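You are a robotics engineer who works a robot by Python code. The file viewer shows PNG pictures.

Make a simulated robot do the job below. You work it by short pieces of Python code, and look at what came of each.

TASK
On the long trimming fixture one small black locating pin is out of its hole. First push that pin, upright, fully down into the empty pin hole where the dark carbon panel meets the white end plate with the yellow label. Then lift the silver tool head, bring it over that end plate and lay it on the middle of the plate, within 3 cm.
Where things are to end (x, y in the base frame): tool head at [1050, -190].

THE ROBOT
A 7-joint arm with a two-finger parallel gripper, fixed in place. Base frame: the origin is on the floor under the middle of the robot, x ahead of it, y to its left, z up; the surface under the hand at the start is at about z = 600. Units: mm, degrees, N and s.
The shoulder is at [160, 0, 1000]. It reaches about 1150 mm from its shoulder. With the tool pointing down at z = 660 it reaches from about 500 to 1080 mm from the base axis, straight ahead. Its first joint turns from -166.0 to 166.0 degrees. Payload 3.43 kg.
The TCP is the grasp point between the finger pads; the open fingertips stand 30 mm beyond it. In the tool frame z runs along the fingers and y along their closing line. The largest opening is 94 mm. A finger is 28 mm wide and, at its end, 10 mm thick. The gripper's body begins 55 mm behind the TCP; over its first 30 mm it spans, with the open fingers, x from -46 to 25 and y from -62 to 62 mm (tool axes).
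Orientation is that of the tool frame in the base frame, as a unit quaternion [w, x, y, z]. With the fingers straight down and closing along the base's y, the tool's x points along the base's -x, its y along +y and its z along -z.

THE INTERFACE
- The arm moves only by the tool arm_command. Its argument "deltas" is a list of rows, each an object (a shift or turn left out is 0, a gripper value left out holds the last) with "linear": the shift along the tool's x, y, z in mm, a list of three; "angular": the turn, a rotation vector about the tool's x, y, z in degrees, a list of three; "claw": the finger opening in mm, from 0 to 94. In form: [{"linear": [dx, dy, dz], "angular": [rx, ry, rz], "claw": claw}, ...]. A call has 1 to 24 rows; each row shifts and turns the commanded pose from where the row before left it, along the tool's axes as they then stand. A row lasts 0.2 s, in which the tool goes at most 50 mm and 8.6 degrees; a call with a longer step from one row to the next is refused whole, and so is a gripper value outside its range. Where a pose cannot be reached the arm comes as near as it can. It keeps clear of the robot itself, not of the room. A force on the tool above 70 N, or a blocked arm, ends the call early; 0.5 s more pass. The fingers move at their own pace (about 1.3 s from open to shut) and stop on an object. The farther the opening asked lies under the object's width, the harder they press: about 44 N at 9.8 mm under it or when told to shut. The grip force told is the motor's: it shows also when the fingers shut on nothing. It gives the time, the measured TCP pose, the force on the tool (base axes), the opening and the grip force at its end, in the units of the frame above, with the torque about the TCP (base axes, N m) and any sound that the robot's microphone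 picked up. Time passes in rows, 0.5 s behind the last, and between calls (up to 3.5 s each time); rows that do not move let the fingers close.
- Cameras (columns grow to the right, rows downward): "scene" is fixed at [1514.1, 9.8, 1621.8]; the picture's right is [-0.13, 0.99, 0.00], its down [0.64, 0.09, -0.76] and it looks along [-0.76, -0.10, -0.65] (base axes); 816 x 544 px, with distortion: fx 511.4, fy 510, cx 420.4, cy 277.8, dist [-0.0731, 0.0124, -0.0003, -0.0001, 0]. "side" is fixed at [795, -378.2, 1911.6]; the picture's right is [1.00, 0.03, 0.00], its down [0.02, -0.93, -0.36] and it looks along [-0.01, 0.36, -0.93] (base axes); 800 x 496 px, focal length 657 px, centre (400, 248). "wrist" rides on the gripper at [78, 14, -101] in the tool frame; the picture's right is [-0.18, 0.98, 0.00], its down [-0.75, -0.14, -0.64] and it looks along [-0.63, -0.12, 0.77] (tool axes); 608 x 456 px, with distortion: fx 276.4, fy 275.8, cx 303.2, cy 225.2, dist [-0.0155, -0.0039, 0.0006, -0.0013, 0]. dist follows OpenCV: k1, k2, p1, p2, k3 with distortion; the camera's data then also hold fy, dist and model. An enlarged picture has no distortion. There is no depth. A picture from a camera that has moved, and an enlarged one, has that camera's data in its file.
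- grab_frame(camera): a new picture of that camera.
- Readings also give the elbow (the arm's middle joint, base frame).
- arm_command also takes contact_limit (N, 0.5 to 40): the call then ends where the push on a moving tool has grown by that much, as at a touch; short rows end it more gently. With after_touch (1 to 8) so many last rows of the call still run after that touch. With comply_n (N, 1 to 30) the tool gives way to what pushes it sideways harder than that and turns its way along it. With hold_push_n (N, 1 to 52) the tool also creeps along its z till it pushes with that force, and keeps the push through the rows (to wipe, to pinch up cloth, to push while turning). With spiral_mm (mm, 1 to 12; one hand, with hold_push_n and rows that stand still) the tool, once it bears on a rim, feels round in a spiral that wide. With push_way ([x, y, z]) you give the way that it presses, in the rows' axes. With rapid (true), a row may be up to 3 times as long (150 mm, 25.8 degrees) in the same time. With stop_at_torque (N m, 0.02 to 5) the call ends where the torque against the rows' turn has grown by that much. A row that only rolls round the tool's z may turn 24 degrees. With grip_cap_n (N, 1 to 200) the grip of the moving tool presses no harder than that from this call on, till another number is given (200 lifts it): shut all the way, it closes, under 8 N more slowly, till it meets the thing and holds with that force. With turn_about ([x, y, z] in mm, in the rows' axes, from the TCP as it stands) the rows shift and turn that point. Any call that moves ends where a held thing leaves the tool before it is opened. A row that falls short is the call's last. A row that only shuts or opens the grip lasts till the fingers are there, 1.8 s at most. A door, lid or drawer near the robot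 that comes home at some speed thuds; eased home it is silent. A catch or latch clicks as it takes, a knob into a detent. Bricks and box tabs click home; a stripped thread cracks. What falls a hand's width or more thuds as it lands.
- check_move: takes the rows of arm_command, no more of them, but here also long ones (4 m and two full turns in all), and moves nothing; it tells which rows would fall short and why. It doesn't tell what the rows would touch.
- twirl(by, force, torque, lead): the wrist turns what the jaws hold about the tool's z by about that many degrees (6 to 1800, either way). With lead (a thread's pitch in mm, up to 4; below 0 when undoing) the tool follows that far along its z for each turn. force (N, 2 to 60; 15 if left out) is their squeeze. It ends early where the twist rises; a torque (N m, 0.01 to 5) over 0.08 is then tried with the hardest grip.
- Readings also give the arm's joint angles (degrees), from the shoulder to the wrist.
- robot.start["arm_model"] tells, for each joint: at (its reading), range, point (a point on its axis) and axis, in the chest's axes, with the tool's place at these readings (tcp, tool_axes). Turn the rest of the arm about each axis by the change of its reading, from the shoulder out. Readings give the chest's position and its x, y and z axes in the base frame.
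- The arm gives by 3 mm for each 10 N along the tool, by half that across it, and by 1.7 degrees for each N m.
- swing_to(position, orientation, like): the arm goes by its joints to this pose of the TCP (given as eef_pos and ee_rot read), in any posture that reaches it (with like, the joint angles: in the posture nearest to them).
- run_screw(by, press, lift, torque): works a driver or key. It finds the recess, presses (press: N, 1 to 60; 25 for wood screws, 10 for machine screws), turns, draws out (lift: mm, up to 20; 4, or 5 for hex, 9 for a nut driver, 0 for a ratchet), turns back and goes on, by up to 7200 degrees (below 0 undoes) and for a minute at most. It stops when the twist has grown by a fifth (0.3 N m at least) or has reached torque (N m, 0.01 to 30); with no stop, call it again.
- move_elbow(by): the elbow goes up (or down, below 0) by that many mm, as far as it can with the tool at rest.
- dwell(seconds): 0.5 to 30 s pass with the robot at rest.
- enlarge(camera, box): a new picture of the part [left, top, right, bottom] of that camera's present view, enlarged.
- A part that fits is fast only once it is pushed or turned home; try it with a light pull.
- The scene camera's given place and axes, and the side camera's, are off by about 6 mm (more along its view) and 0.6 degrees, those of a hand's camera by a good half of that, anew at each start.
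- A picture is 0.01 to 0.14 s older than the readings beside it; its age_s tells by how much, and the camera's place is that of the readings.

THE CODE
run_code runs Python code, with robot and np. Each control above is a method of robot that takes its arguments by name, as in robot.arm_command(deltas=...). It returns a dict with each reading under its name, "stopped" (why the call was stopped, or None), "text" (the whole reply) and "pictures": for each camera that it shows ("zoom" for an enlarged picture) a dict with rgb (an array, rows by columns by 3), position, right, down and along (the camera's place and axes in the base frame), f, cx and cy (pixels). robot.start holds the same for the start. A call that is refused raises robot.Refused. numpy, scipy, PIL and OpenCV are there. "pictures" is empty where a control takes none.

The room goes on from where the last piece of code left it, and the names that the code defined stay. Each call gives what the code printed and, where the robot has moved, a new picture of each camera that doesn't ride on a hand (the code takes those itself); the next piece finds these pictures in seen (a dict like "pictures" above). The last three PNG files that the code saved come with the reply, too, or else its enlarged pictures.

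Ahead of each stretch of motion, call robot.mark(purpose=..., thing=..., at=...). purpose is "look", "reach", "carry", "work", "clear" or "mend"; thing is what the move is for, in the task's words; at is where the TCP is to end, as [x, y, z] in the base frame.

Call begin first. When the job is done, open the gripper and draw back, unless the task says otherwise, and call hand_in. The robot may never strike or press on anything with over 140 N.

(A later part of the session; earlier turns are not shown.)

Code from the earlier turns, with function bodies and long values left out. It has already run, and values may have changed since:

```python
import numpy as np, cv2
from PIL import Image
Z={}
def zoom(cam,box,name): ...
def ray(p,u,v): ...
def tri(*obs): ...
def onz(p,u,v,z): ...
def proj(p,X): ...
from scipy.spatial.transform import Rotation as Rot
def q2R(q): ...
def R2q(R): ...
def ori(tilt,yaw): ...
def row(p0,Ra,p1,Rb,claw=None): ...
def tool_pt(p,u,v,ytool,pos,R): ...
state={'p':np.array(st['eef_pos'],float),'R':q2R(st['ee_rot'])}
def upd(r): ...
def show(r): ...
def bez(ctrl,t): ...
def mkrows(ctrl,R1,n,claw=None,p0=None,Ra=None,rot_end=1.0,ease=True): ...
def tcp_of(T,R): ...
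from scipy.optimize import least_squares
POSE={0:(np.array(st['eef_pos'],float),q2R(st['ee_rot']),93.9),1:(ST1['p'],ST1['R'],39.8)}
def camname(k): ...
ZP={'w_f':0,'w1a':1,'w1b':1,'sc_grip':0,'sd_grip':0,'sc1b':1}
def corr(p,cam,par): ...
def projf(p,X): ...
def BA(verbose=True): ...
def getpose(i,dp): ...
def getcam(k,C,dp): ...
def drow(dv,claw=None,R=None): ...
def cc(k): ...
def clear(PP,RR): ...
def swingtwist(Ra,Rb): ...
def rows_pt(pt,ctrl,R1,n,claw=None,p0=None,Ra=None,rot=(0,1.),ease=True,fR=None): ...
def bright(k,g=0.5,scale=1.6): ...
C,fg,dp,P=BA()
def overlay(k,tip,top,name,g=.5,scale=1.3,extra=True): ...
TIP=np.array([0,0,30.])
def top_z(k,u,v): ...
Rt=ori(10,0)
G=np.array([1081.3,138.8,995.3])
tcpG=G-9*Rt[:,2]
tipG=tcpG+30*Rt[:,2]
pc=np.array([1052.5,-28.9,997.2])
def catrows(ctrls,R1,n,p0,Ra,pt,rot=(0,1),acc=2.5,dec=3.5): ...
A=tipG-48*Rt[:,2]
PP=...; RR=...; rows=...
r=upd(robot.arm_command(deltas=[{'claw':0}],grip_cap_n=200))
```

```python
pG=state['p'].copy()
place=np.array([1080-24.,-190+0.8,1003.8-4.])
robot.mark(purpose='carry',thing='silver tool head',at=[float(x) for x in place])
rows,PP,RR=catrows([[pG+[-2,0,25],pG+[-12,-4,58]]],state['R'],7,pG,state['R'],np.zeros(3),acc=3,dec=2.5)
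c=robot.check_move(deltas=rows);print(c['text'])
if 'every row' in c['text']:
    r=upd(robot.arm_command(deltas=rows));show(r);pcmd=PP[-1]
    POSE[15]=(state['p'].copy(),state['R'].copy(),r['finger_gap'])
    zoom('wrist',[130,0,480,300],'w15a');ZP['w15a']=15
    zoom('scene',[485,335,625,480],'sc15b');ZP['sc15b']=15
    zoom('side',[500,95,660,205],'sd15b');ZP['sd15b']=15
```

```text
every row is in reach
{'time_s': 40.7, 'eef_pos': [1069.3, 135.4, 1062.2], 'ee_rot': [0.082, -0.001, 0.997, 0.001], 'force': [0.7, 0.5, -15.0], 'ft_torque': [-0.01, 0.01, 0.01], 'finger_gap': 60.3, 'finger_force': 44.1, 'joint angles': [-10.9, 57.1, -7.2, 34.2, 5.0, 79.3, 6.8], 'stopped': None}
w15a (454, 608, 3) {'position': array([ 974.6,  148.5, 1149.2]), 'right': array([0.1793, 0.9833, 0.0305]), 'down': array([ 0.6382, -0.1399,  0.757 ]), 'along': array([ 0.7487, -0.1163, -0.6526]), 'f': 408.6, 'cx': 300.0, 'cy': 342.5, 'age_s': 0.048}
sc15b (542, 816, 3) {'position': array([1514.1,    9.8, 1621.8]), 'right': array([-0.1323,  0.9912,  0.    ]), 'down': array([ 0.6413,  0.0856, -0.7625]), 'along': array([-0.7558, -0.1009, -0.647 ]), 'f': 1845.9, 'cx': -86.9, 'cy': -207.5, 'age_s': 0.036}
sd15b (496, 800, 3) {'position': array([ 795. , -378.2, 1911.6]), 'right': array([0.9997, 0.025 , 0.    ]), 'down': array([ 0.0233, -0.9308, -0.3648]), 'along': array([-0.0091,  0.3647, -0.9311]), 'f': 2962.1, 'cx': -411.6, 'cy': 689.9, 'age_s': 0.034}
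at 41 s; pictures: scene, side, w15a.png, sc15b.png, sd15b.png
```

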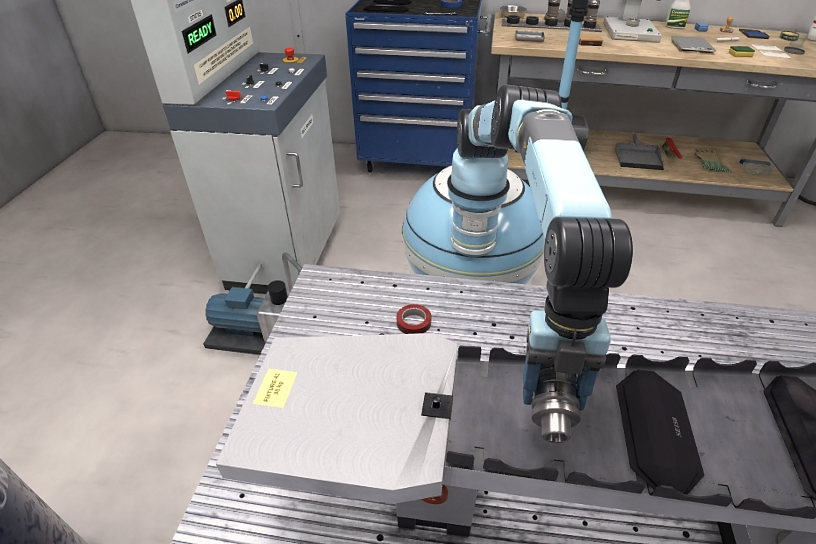

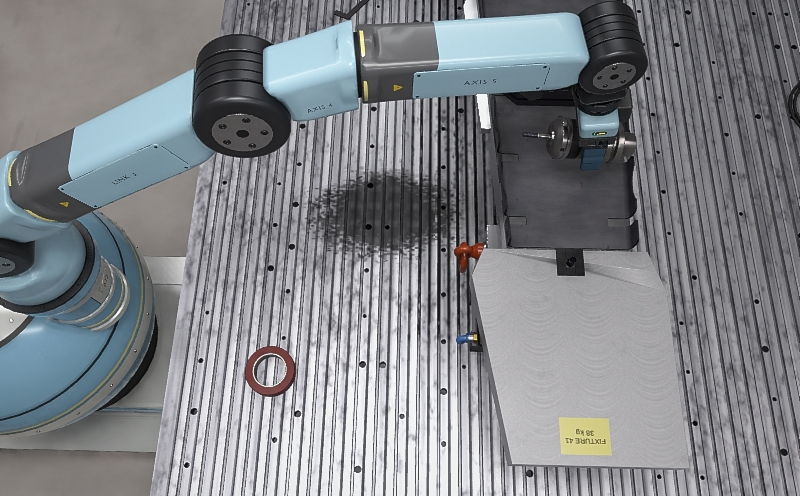

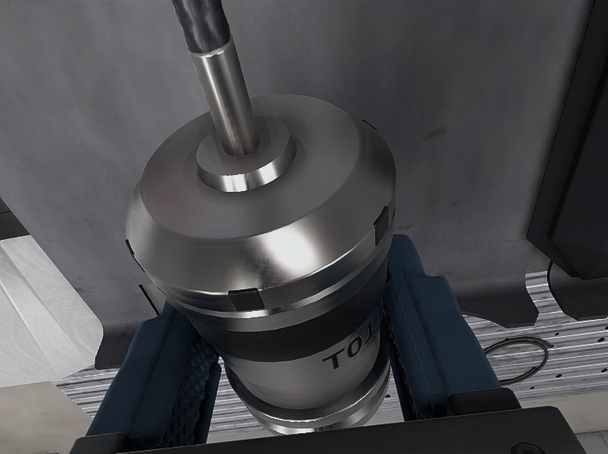

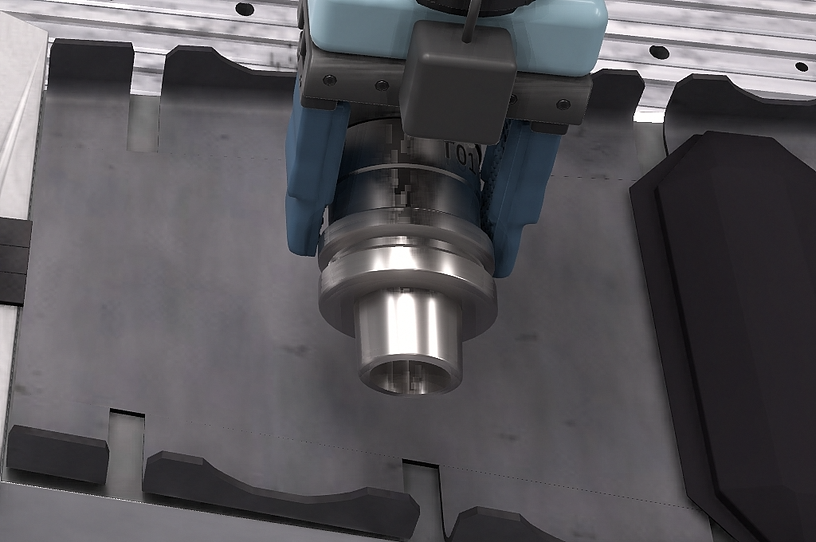

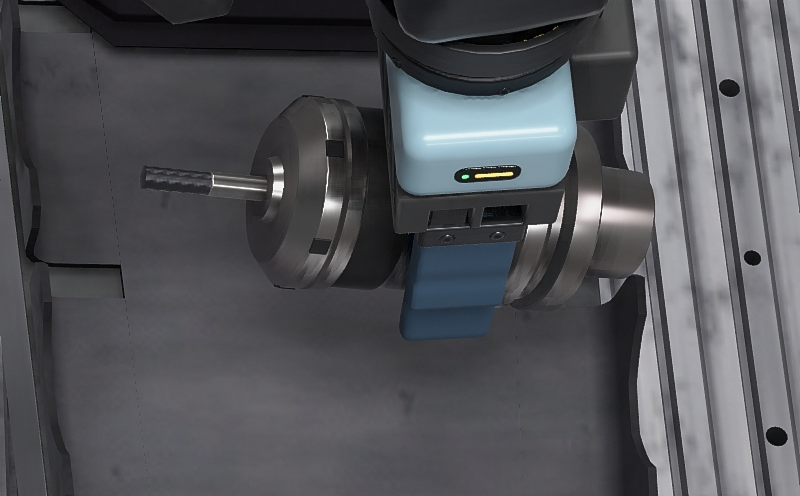

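```python
dp[14]=np.zeros(6);dp[15]=np.zeros(6)
t=tri((cc('sd15b'),210,183),(cc('w15a'),212,45));b=tri((cc('sd15b'),646,223),(cc('sc15b'),409,374));print(t,b)
v=b[0]-t[0];print('len',np.linalg.norm(v),'tilt',np.degrees(np.arcsin(v[2]/np.linalg.norm(v))))
print('before',tri((cc('sd14b'),204,232),(cc('w14a'),217,27)))
r=upd(robot.dwell(seconds=1));show(r)
POSE[16]=(state['p'].copy(),state['R'].copy(),r['finger_gap']);dp[16]=np.zeros(6)
zoom('wrist',[130,0,480,300],'w16a');ZP['w16a']=16
zoom('scene',[485,335,625,480],'sc16b');ZP['sc16b']=16
zoom('side',[500,95,660,205],'sd16b');ZP['sd16b']=16
```

```text
(array([ 992.1,  135.5, 1063. ]), [0.3, 0.3]) (array([1140.2,  133.2, 1047.6]), [0.4, 0.4])
len 148.91628520749506 tilt -5.935786890596338
before (array([1003.2,  139.5,  993.5]), [0.4, 0.4])
{'time_s': 41.7, 'eef_pos': [1069.7, 136.1, 1061.6], 'ee_rot': [0.081, -0.001, 0.997, 0.001], 'force': [0.0, 0.2, -15.5], 'ft_torque': [-0.02, 0.0, 0.01], 'finger_gap': 60.3, 'finger_force': 43.2, 'joint angles': [-10.9, 57.2, -7.2, 34.2, 5.0, 79.4, 6.8], 'stopped': None}
w16a (454, 608, 3) {'position': array([ 976.7,  148.9, 1148.6]), 'right': array([0.182 , 0.9828, 0.0317]), 'down': array([ 0.6379, -0.1425,  0.7568]), 'along': array([ 0.7483, -0.1176, -0.6529]), 'f': 408.6, 'cx': 300.0, 'cy': 342.5, 'age_s': 0.044}
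sc16b (542, 816, 3) {'position': array([1514.1,    9.8, 1621.8]), 'right': array([-0.1323,  0.9912,  0.    ]), 'down': array([ 0.6413,  0.0856, -0.7625]), 'along': array([-0.7558, -0.1009, -0.647 ]), 'f': 1845.9, 'cx': -86.9, 'cy': -207.5, 'age_s': 0.033}
sd16b (496, 800, 3) {'position': array([ 795. , -378.2, 1911.6]), 'right': array([0.9997, 0.025 , 0.    ]), 'down': array([ 0.0233, -0.9308, -0.3648]), 'along': array([-0.0091,  0.3647, -0.9311]), 'f': 2962.1, 'cx': -411.6, 'cy': 689.9, 'age_s': 0.03}
at 42 s; pictures: scene, side, w16a.png, sc16b.png, sd16b.png
```

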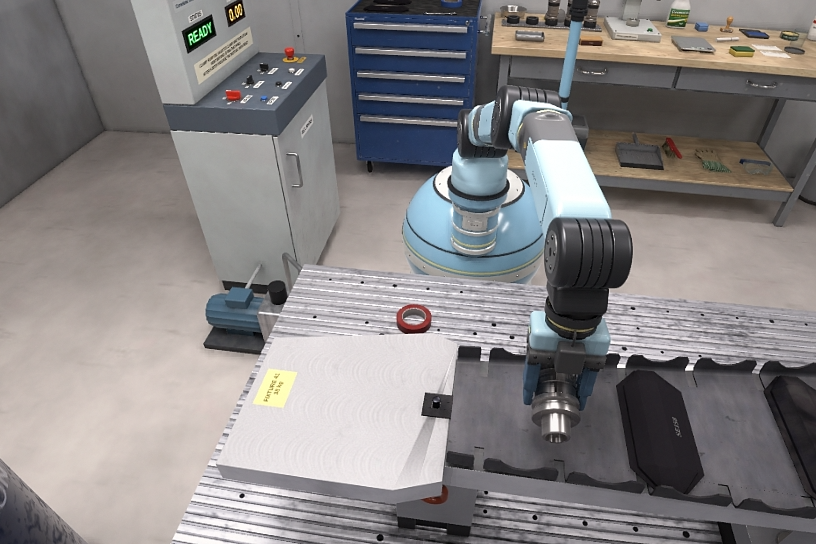

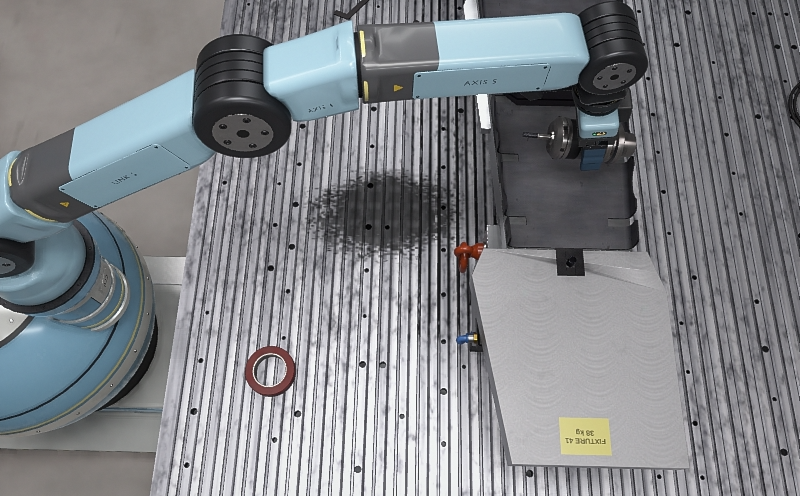

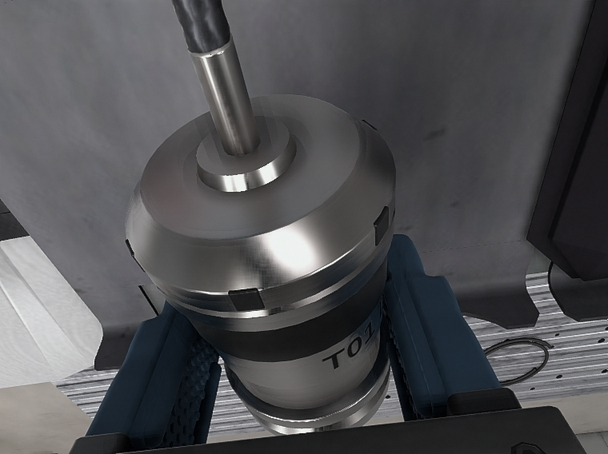

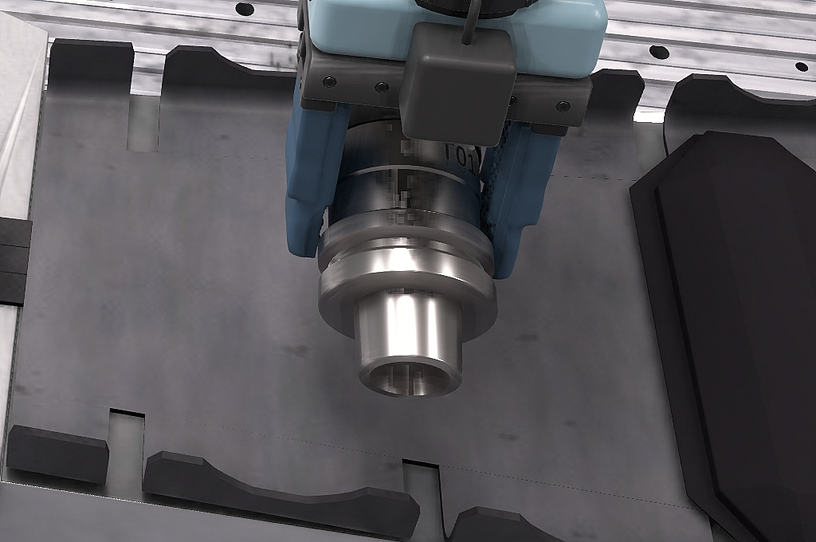

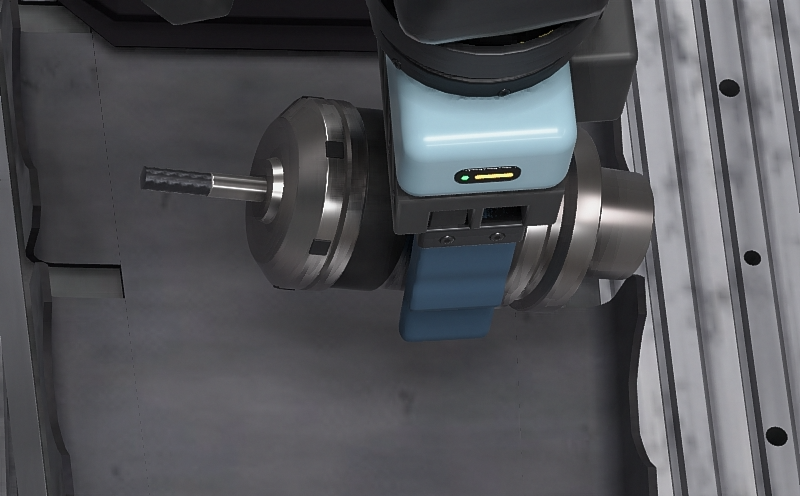

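```python
Rl=Rot.from_euler('y',-5.9,degrees=True).as_matrix()@state['R']
Rl=Rot.from_euler('z',0.5,degrees=True).as_matrix()@Rl
AX=np.array([0.3,-0.5,8.])
end=np.array([1056.,-189.,991.1+8])
rows,PP,RR=catrows([[[1062,-40,1060],[1056,-189,1060],end]],Rl,20,state['p'],state['R'],AX,rot=(0,.7),acc=4,dec=6)
for p_,R_ in list(zip(PP,RR))[::2]:print((p_+R_@AX).round(1))
c=robot.check_move(deltas=rows);print(c['text'],clear(PP,RR))
if 'every row' in c['text']:
    robot.mark(purpose='carry',thing='silver tool head',at=[float(x) for x in PP[-1]-[0,0,8]])
    r=upd(robot.arm_command(deltas=rows));show(r);print(PP[-1])
    POSE[17]=(state['p'].copy(),state['R'].copy(),r['finger_gap']);dp[17]=np.zeros(6)
    zoom('wrist',[130,0,480,300],'w17a');ZP['w17a']=17
    zoom('scene',[250,335,400,470],'sc17b');ZP['sc17b']=17
    zoom('side',[495,310,665,430],'sd17b');ZP['sd17b']=17
```

```text
[1070.7  135.6 1053.7]
[1070.   122.1 1054.1]
[1068.3   86.  1055.3]
[1066.1   40.9 1056.2]
[1064.    -4.2 1056.3]
[1062.   -49.3 1055. ]
[1060.   -94.3 1051.4]
[1058.1 -138.6 1043.2]
[1056.6 -174.1 1027.3]
[1056.  -187.8 1008. ]
[1056.  -189.   999.1]
every row is in reach {'tip': (np.float64(974.2), 20), 'body': (np.float64(1053.3), 20), 'box': (np.float64(1072.0), 20), 'cam': (np.float64(1062.9), 20), 'pin': (np.float64(956.5), 20), 'wrist-head axis': np.float64(269.9), 'max ext': np.float64(925.5)}
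{'time_s': 46.0, 'eef_pos': [1052.5, -189.0, 1007.6], 'ee_rot': [0.135, -0.004, 0.991, -0.001], 'force': [0.1, 0.0, -15.5], 'ft_torque': [-0.01, 0.0, -0.01], 'finger_gap': 60.3, 'finger_force': 43.7, 'joint angles': [9.9, 52.0, -6.6, 52.2, 10.0, 61.0, -17.5], 'stopped': None}
[1054.18813338 -188.53248437 1006.89990823]
w17a (454, 608, 3) {'position': array([ 950. , -174.8, 1082.2]), 'right': array([0.1691, 0.9846, 0.045 ]), 'down': array([ 0.5547, -0.1328,  0.8214]), 'along': array([ 0.8147, -0.1139, -0.5686]), 'f': 408.6, 'cx': 300.0, 'cy': 342.5, 'age_s': 0.03}
sc17b (542, 816, 3) {'position': array([1514.1,    9.8, 1621.8]), 'right': array([-0.1323,  0.9912,  0.    ]), 'down': array([ 0.6413,  0.0856, -0.7625]), 'along': array([-0.7558, -0.1009, -0.647 ]), 'f': 1993.4, 'cx': 786.0, 'cy': -223.8, 'age_s': 0.052}
sd17b (496, 800, 3) {'position': array([ 795. , -378.2, 1911.6]), 'right': array([0.9997, 0.025 , 0.    ]), 'down': array([ 0.0233, -0.9308, -0.3648]), 'along': array([-0.0091,  0.3647, -0.9311]), 'f': 2715.2, 'cx': -344.0, 'cy': -256.3, 'age_s': 0.049}
at 46 s; pictures: scene, side, w17a.png, sc17b.png, sd17b.png
```

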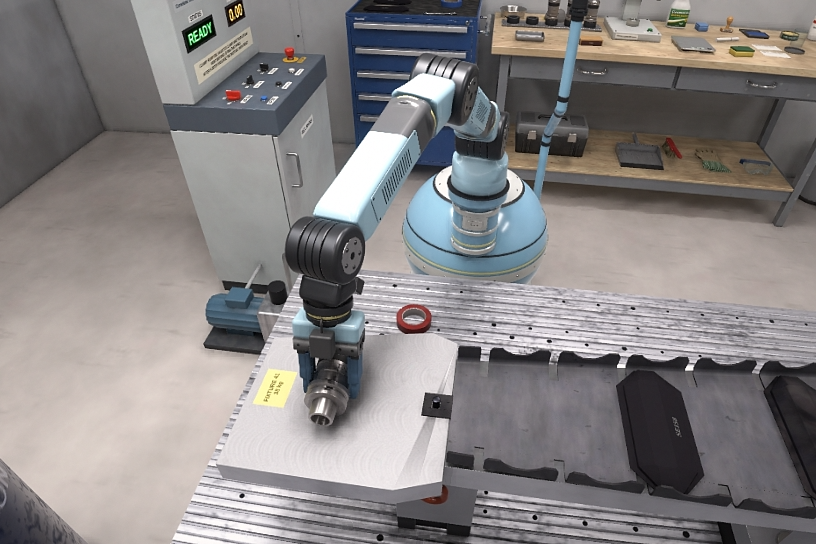

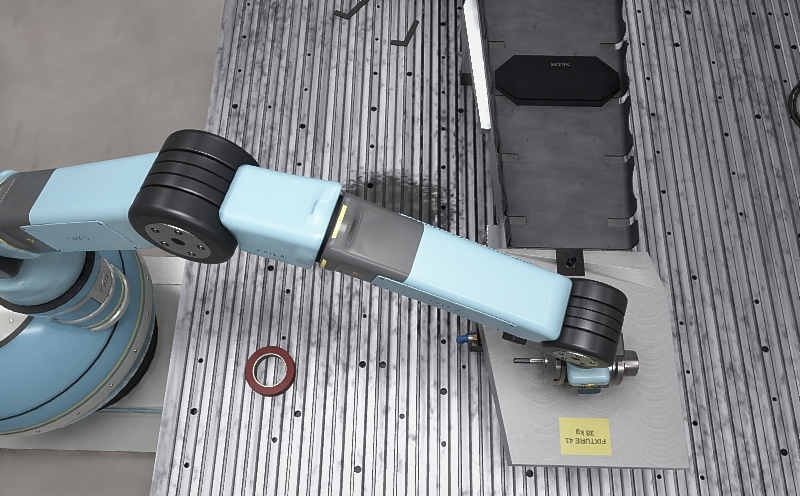

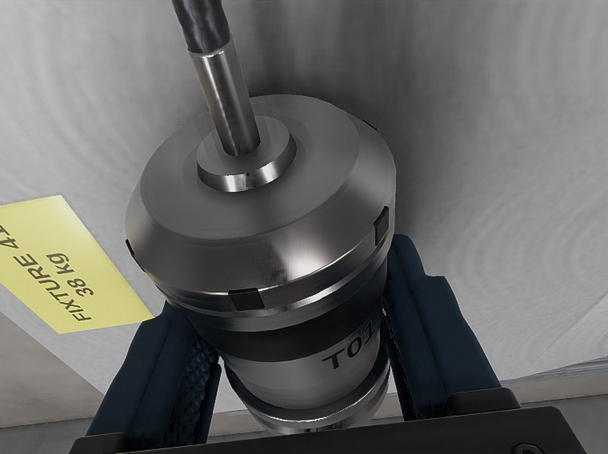

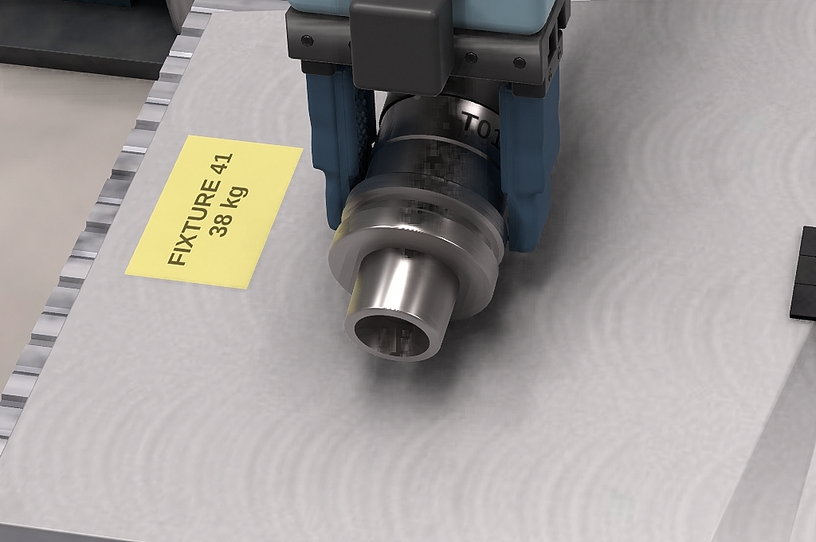

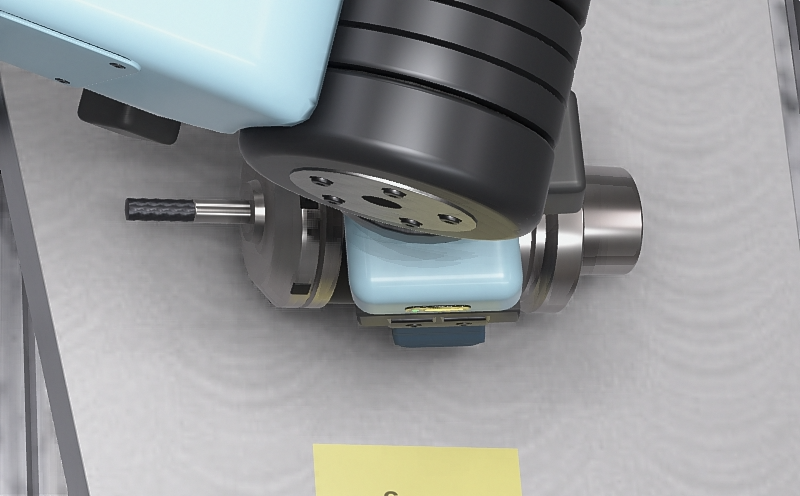

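```python
t=tri((cc('sd17b'),194,210),(cc('w17a'),212,45));b=tri((cc('sd17b'),628,222),(cc('sc17b'),394,335));print(t,b)
v=b[0]-t[0];tl=np.degrees(np.arcsin(v[2]/np.linalg.norm(v)));print('len',np.linalg.norm(v),'tilt',tl)
if abs(tl)<1.5:
    rows=[drow([0,0,-3])]*2+[drow([0,0,-2])]*2+[drow([0,0,-1.5])]*8
    r=upd(robot.arm_command(deltas=rows,contact_limit=12));show(r);print(r['text'][-200:])
    POSE[18]=(state['p'].copy(),state['R'].copy(),r['finger_gap']);dp[18]=np.zeros(6)
    zoom('wrist',[130,0,480,300],'w18a');ZP['w18a']=18
    zoom('scene',[250,335,400,470],'sc18b');ZP['sc18b']=18
    zoom('side',[495,310,665,430],'sd18b');ZP['sd18b']=18
```

```text
(array([ 975.7, -189.3, 1000.6]), [0.1, 0.1]) (array([1123.8, -187.9,  993.8]), [1.0, 1.0])
len 148.26263858437153 tilt -2.6287676304146785
at 46 s; pictures: none, as the robot has not moved
```

```python
def on_cyl(p,u,v,c,rad):
    o,d=ray(p,u,v);oy=o[1:]-c;dy=d[1:];a=dy@dy;b=2*oy@dy;c_=oy@oy-rad**2;t=(-b-np.sqrt(b*b-4*a*c_))/(2*a);return o+t*d
ax=np.array([139.0,995.3])
F=[((242,267),(245,299),31.3),((378,205),(381,225),31.3),((331,356),(333,361),28.2),((217,26),(212,44),3.3),((371,327),(370,332),28.2)]
X=[on_cyl(cc('w14a'),*a,ax,rad) for a,b,rad in F];print(np.round(X,1))
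cen=np.array([1081.3,139,995.3])
def res(x):
    M=Rot.from_rotvec(np.radians(x[3:])).as_matrix()
    return np.r_[np.concatenate([projf(cc('w17a'),x[:3]+M@(q-cen))[0]-b for q,(a,b,_) in zip(X,F)]),(x[3]-0)/3]
s=least_squares(res,[1055,-189,999,0,0,0]);print(s.x.round(2),s.fun.round(1))
M=Rot.from_rotvec(np.radians(s.x[3:])).as_matrix()
def ovl(k,cen_,M,name):
    im=Z[k]['rgb'].copy();p=cc(k);th=np.linspace(0,2*np.pi,50)
    for x,rad in((980.1,3.3),(1003.3,3.3),(1031.7,31.3),(1127,31.3),(1151.3,17.8)):
        pts=np.array([projf(p,cen_+M@np.array([x-1081.3,rad*np.cos(t),rad*np.sin(t)]))[0] for t in th]);cv2.polylines(im,[(pts*16).astype(np.int32)],True,(255,0,0),1,cv2.LINE_AA,4)
    Image.fromarray(im).save(name)
ovl('sc17b',s.x[:3],M,'a.png');ovl('sd17b',s.x[:3],M,'b.png');ovl('sc_tool',cen,np.eye(3),'c.png')
```

```text
[[1033.   137.6 1026.6]
 [1034.1  165.4 1012.1]
 [1070.3  150.5 1021.1]
 [1001.8  140.4  998.3]
 [1072.2  162.3 1011.2]]
[ 1.05448e+03 -1.89710e+02  9.98060e+02 -2.90000e-01  9.60000e-01
  4.10000e-01] [ 0.5 -0.8  0.   0.9 -1.   1.5 -0.3  0.   0.9 -1.6 -0.1]
at 46 s; pictures: a.png, b.png, c.png
```

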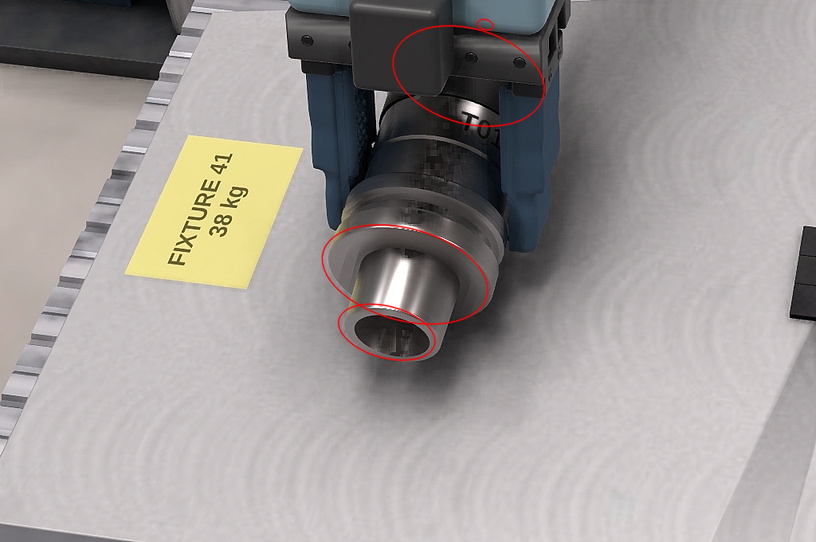

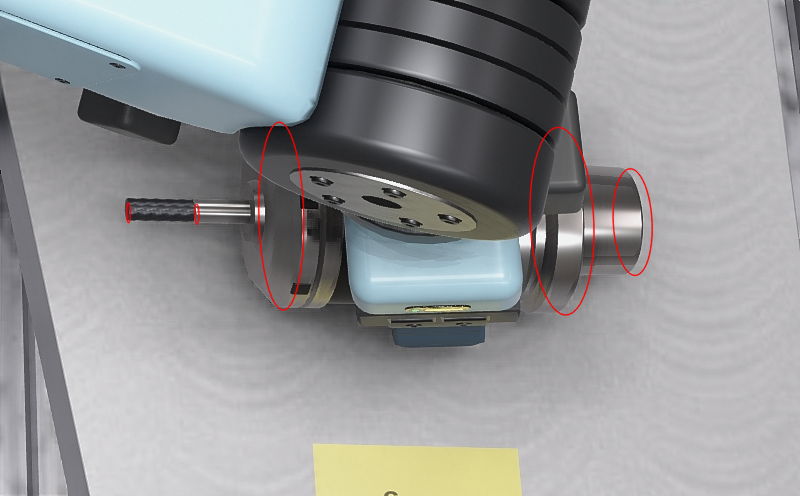

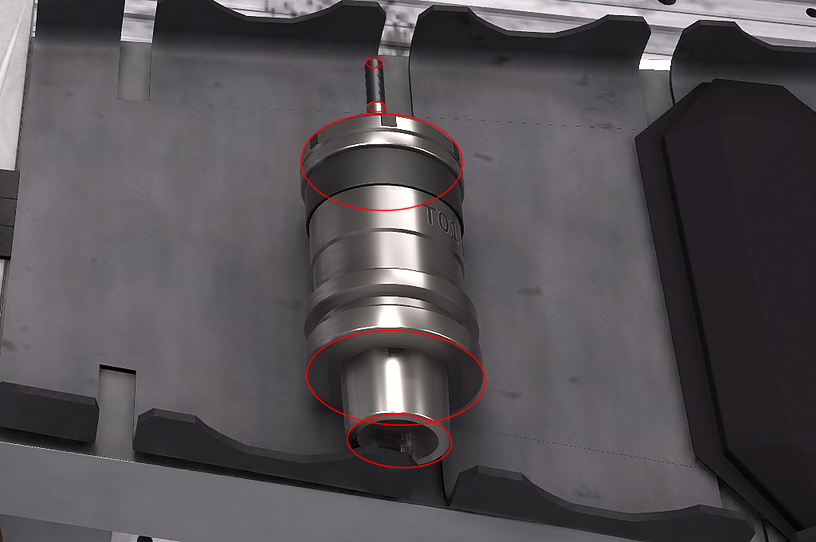

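```python
R2=Rot.from_euler('y',-2.0,degrees=True).as_matrix()@state['R']
a0=state['p']+state['R']@AX
rows,PP,RR=rows_pt(AX,[a0+[1,0,-4.5]],R2,2,ease=False)
rows+=[drow([0,0,-1.6],R=R2)]*10
r=upd(robot.arm_command(deltas=rows,contact_limit=12));show(r);print(r['text'][-200:])
POSE[18]=(state['p'].copy(),state['R'].copy(),r['finger_gap']);dp[18]=np.zeros(6)
zoom('wrist',[130,0,480,300],'w18a');ZP['w18a']=18
zoom('scene',[250,335,400,470],'sc18b');ZP['sc18b']=18
zoom('side',[495,310,665,430],'sd18b');ZP['sd18b']=18
```

```text
{'time_s': 48.0, 'eef_pos': [1054.4, -188.6, 1002.9], 'ee_rot': [0.155, -0.005, 0.988, 0.002], 'force': [1.0, 1.0, -9.1], 'ft_torque': [0.03, 0.0, 0.02], 'finger_gap': 60.0, 'finger_force': 42.9, 'joint angles': [10.3, 51.1, -5.9, 55.0, 10.6, 57.0, -18.3], 'stopped': "stopped in row 8: the force on the tool changed by as much as was asked; the commanded pose now lies on the row's line, as far along as the tool got"}
0.0, -0.0013], [0.0, 1.0, 0.0], [0.0013, 0.0, 1.0]]
stopped in row 8: the force on the tool changed by as much as was asked; the commanded pose now lies on the row's line, as far along as the tool got
w18a (454, 608, 3) {'position': array([ 947.9, -176.6, 1073.6]), 'right': array([0.1659, 0.9844, 0.0589]), 'down': array([ 0.5218, -0.1383,  0.8419]), 'along': array([ 0.8368, -0.1089, -0.5365]), 'f': 408.6, 'cx': 300.0, 'cy': 342.5, 'age_s': 0.043}
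sc18b (542, 816, 3) {'position': array([1514.1,    9.8, 1621.8]), 'right': array([-0.1323,  0.9912,  0.    ]), 'down': array([ 0.6413,  0.0856, -0.7625]), 'along': array([-0.7558, -0.1009, -0.647 ]), 'f': 1993.4, 'cx': 786.0, 'cy': -223.8, 'age_s': 0.032}
sd18b (496, 800, 3) {'position': array([ 795. , -378.2, 1911.6]), 'right': array([0.9997, 0.025 , 0.    ]), 'down': array([ 0.0233, -0.9308, -0.3648]), 'along': array([-0.0091,  0.3647, -0.9311]), 'f': 2715.2, 'cx': -344.0, 'cy': -256.3, 'age_s': 0.029}
at 48 s; pictures: scene, side, w18a.png, sc18b.png, sd18b.png
```

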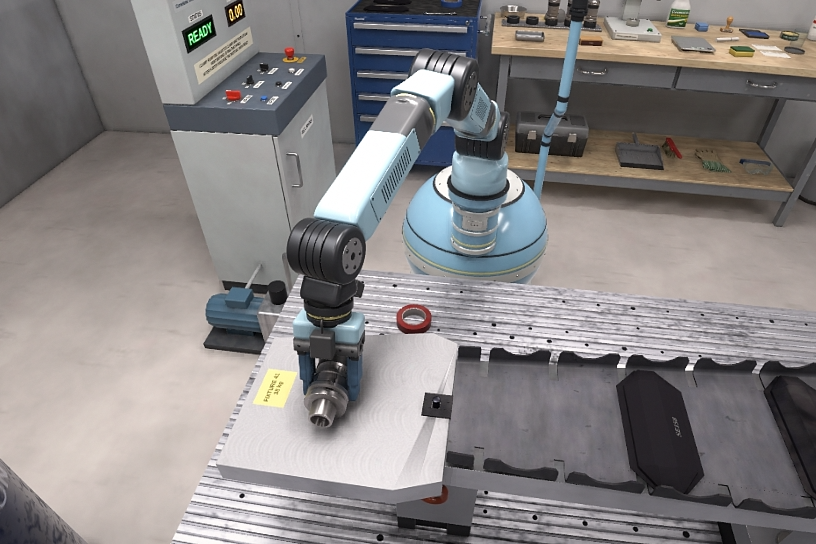

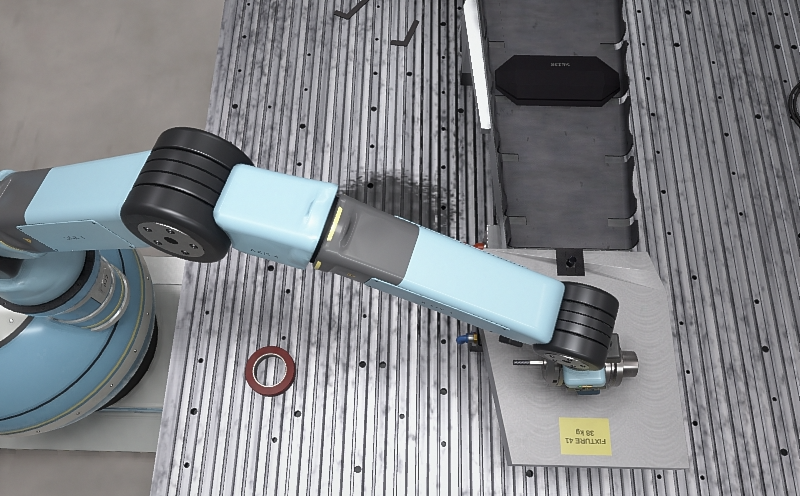

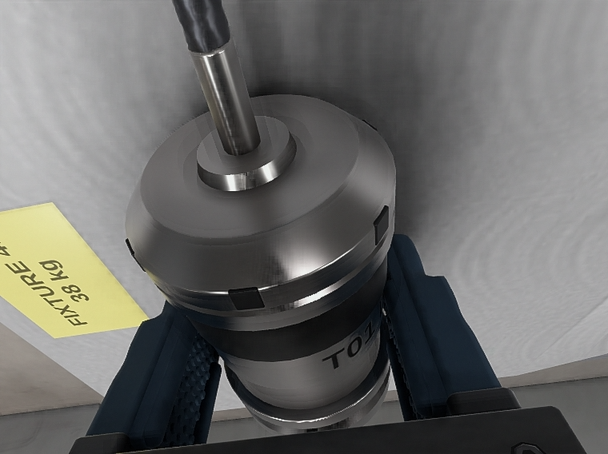

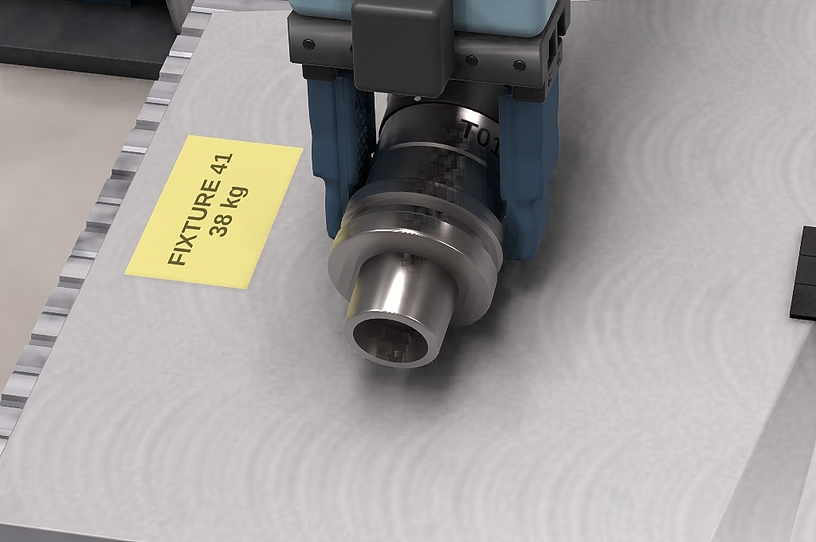

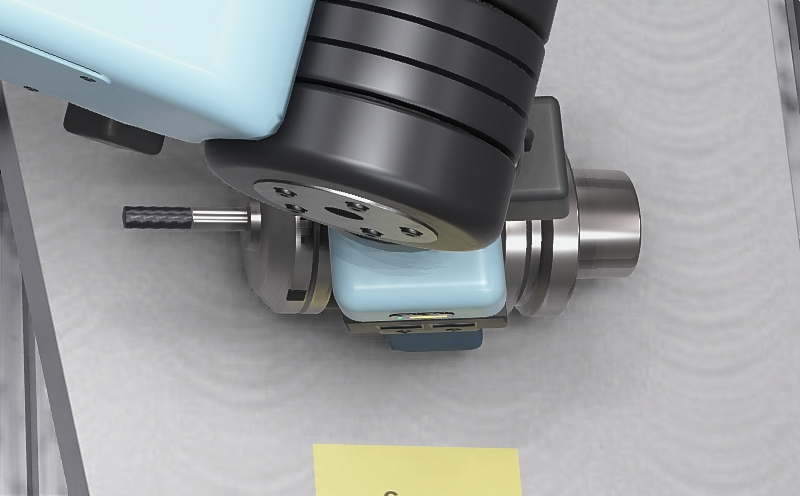

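```python
r=upd(robot.arm_command(deltas=[drow([0,0,-1.8]),drow([0,0,-1.8])]));show(r)
if r['force'][2]>-5:
    robot.mark(purpose='clear',thing='silver tool head',at=[float(x) for x in state['p']-130*state['R'][:,2]])
    r=upd(robot.arm_command(deltas=[{'claw':76}]));show(r)
    zoom('side',[495,310,665,430],'sd19b')
    zoom('scene',[250,335,400,470],'sc19b')
```

```text
{'time_s': 48.5, 'eef_pos': [1054.3, -188.6, 1002.9], 'ee_rot': [0.155, -0.005, 0.988, 0.002], 'force': [2.2, 1.2, -5.9], 'ft_torque': [-0.03, 0.15, 0.0], 'finger_gap': 60.0, 'finger_force': 43.5, 'joint angles': [10.3, 51.1, -6.0, 55.0, 10.6, 57.0, -18.3], 'stopped': None}
at 49 s; pictures: scene, side
```

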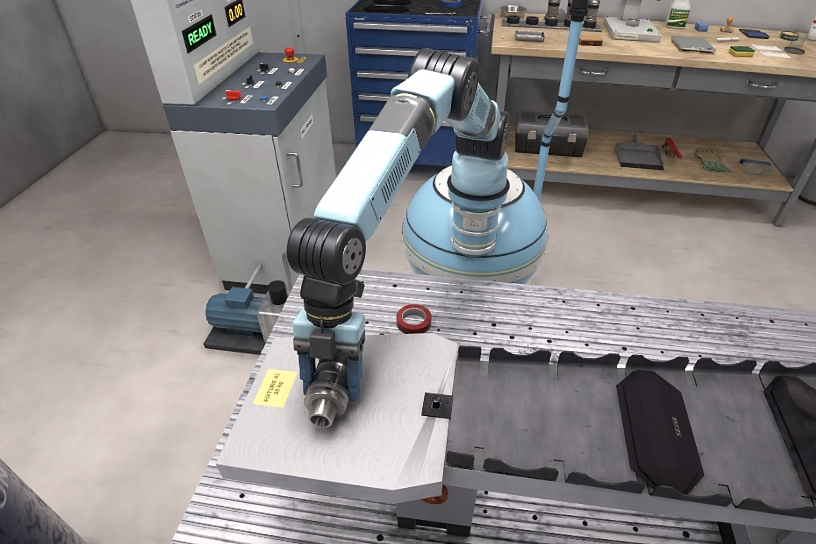

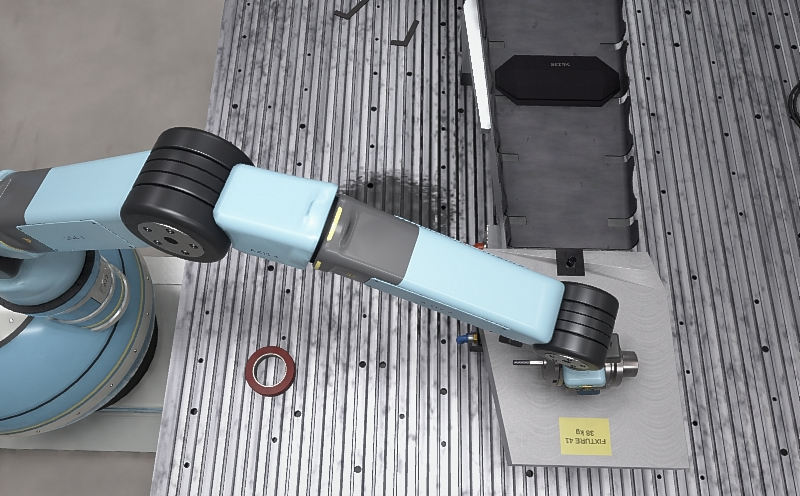

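```python
robot.mark(purpose='clear',thing='silver tool head',at=[float(x) for x in state['p']-130*state['R'][:,2]])
r=upd(robot.arm_command(deltas=[{'claw':78}]));show(r)
zoom('side',[495,310,665,430],'sd19b')
zoom('scene',[250,335,400,470],'sc19b')
zoom('wrist',[130,0,480,300],'w19a')
```

```text
{'time_s': 51.1, 'eef_pos': [1052.8, -190.1, 1001.9], 'ee_rot': [0.154, -0.004, 0.988, 0.001], 'force': [-0.3, -0.2, -0.1], 'ft_torque': [0.01, 0.03, 0.02], 'finger_gap': 78.4, 'finger_force': 0.1, 'joint angles': [10.3, 51.2, -5.9, 54.9, 10.6, 57.1, -18.3], 'stopped': None}
sd19b (496, 800, 3) {'position': array([ 795. , -378.2, 1911.6]), 'right': array([0.9997, 0.025 , 0.    ]), 'down': array([ 0.0233, -0.9308, -0.3648]), 'along': array([-0.0091,  0.3647, -0.9311]), 'f': 2715.2, 'cx': -344.0, 'cy': -256.3, 'age_s': 0.026}
sc19b (542, 816, 3) {'position': array([1514.1,    9.8, 1621.8]), 'right': array([-0.1323,  0.9912,  0.    ]), 'down': array([ 0.6413,  0.0856, -0.7625]), 'along': array([-0.7558, -0.1009, -0.647 ]), 'f': 1993.4, 'cx': 786.0, 'cy': -223.8, 'age_s': 0.028}
w19a (454, 608, 3) {'position': array([ 946.8, -176.9, 1073.1]), 'right': array([0.1647, 0.9847, 0.0572]), 'down': array([ 0.5239, -0.1365,  0.8408]), 'along': array([ 0.8357, -0.1085, -0.5383]), 'f': 408.6, 'cx': 300.0, 'cy': 342.5, 'age_s': 0.04}
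at 51 s; pictures: scene, side, sd19b.png, sc19b.png, w19a.png
```

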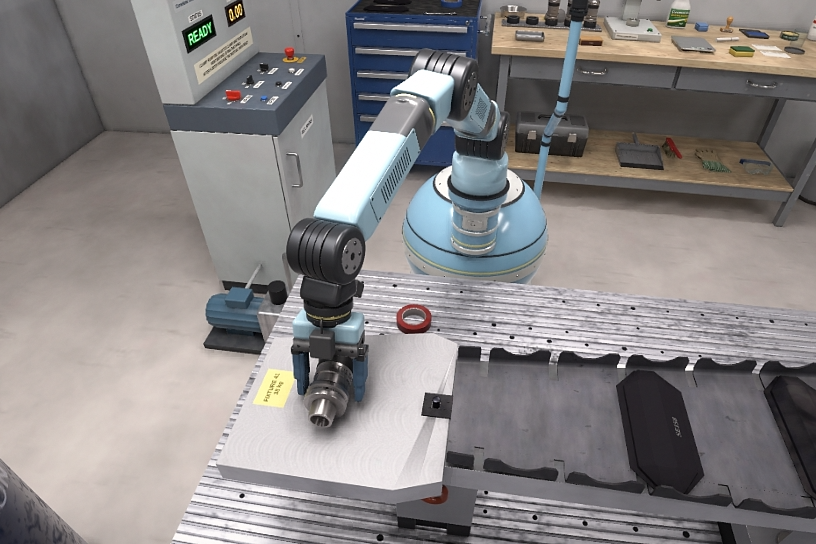

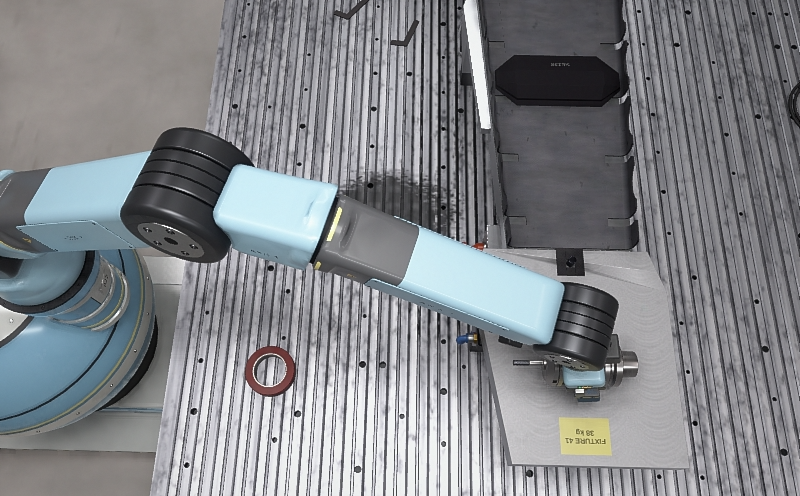

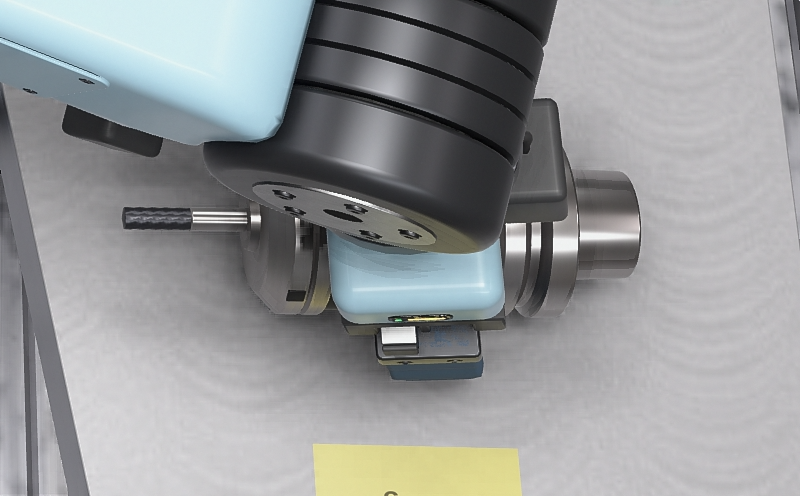

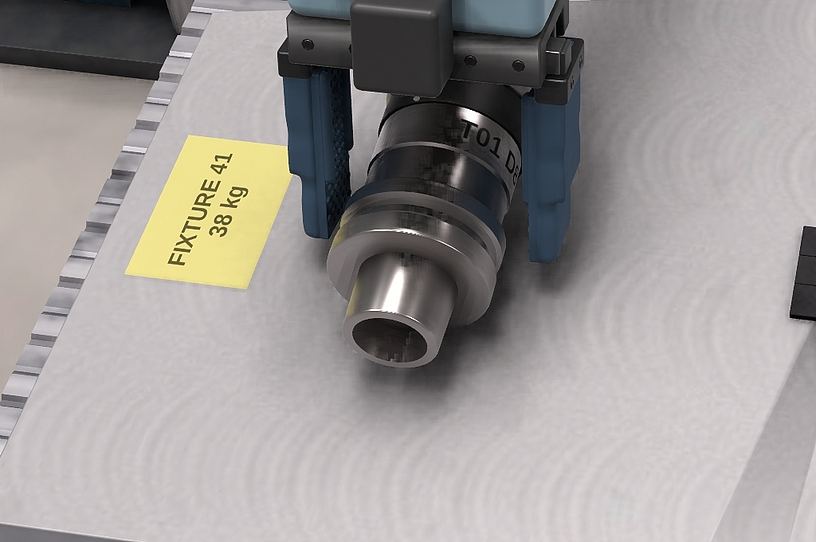

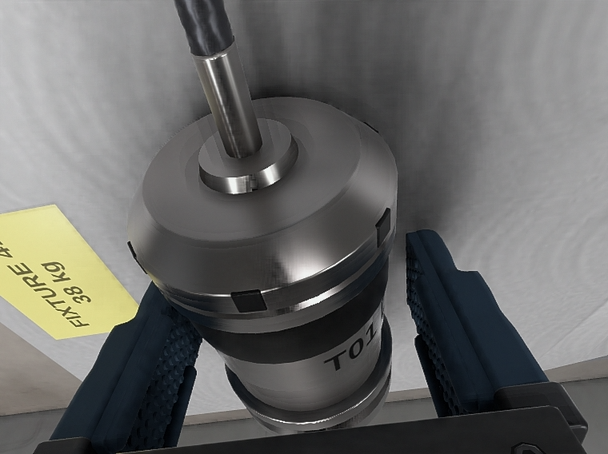

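```python
p0=state['p'];zt=state['R'][:,2];goal=p0+np.array([-95,0,165.])
rows,PP,RR=catrows([[p0-90*zt,goal]],state['R'],10,p0,state['R'],np.zeros(3),acc=3,dec=3)
for x in rows:x['claw']=94.
c=robot.check_move(deltas=rows);print(c['text'])
if 'every row' in c['text']:
    robot.mark(purpose='clear',thing='silver tool head',at=[float(x) for x in goal])
    r=upd(robot.arm_command(deltas=rows));show(r)
    zoom('side',[495,310,665,430],'sd20b')
    zoom('scene',[250,335,400,470],'sc20b')
    zoom('scene',[420,384,456,416],'sc20p')
```

```text
every row is in reach
{'time_s': 53.6, 'eef_pos': [958.6, -189.3, 1161.2], 'ee_rot': [0.154, -0.004, 0.988, 0.001], 'force': [-0.6, 0.4, -0.3], 'ft_torque': [-0.02, 0.02, -0.01], 'finger_gap': 93.9, 'finger_force': 0.1, 'joint angles': [11.1, 34.5, -6.2, 64.7, 9.4, 64.1, -19.1], 'stopped': None}
sd20b (496, 800, 3) {'position': array([ 795. , -378.2, 1911.6]), 'right': array([0.9997, 0.025 , 0.    ]), 'down': array([ 0.0233, -0.9308, -0.3648]), 'along': array([-0.0091,  0.3647, -0.9311]), 'f': 2715.2, 'cx': -344.0, 'cy': -256.3, 'age_s': 0.041}
sc20b (542, 816, 3) {'position': array([1514.1,    9.8, 1621.8]), 'right': array([-0.1323,  0.9912,  0.    ]), 'down': array([ 0.6413,  0.0856, -0.7625]), 'along': array([-0.7558, -0.1009, -0.647 ]), 'f': 1993.4, 'cx': 786.0, 'cy': -223.8, 'age_s': 0.044}
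sc20p (542, 816, 3) {'position': array([1514.1,    9.8, 1621.8]), 'right': array([-0.1323,  0.9912,  0.    ]), 'down': array([ 0.6413,  0.0856, -0.7625]), 'along': array([-0.7558, -0.1009, -0.647 ]), 'f': 7396.7, 'cx': 152.3, 'cy': -1509.7, 'age_s': 0.044}
at 54 s; pictures: scene, side, sd20b.png, sc20b.png, sc20p.png
```

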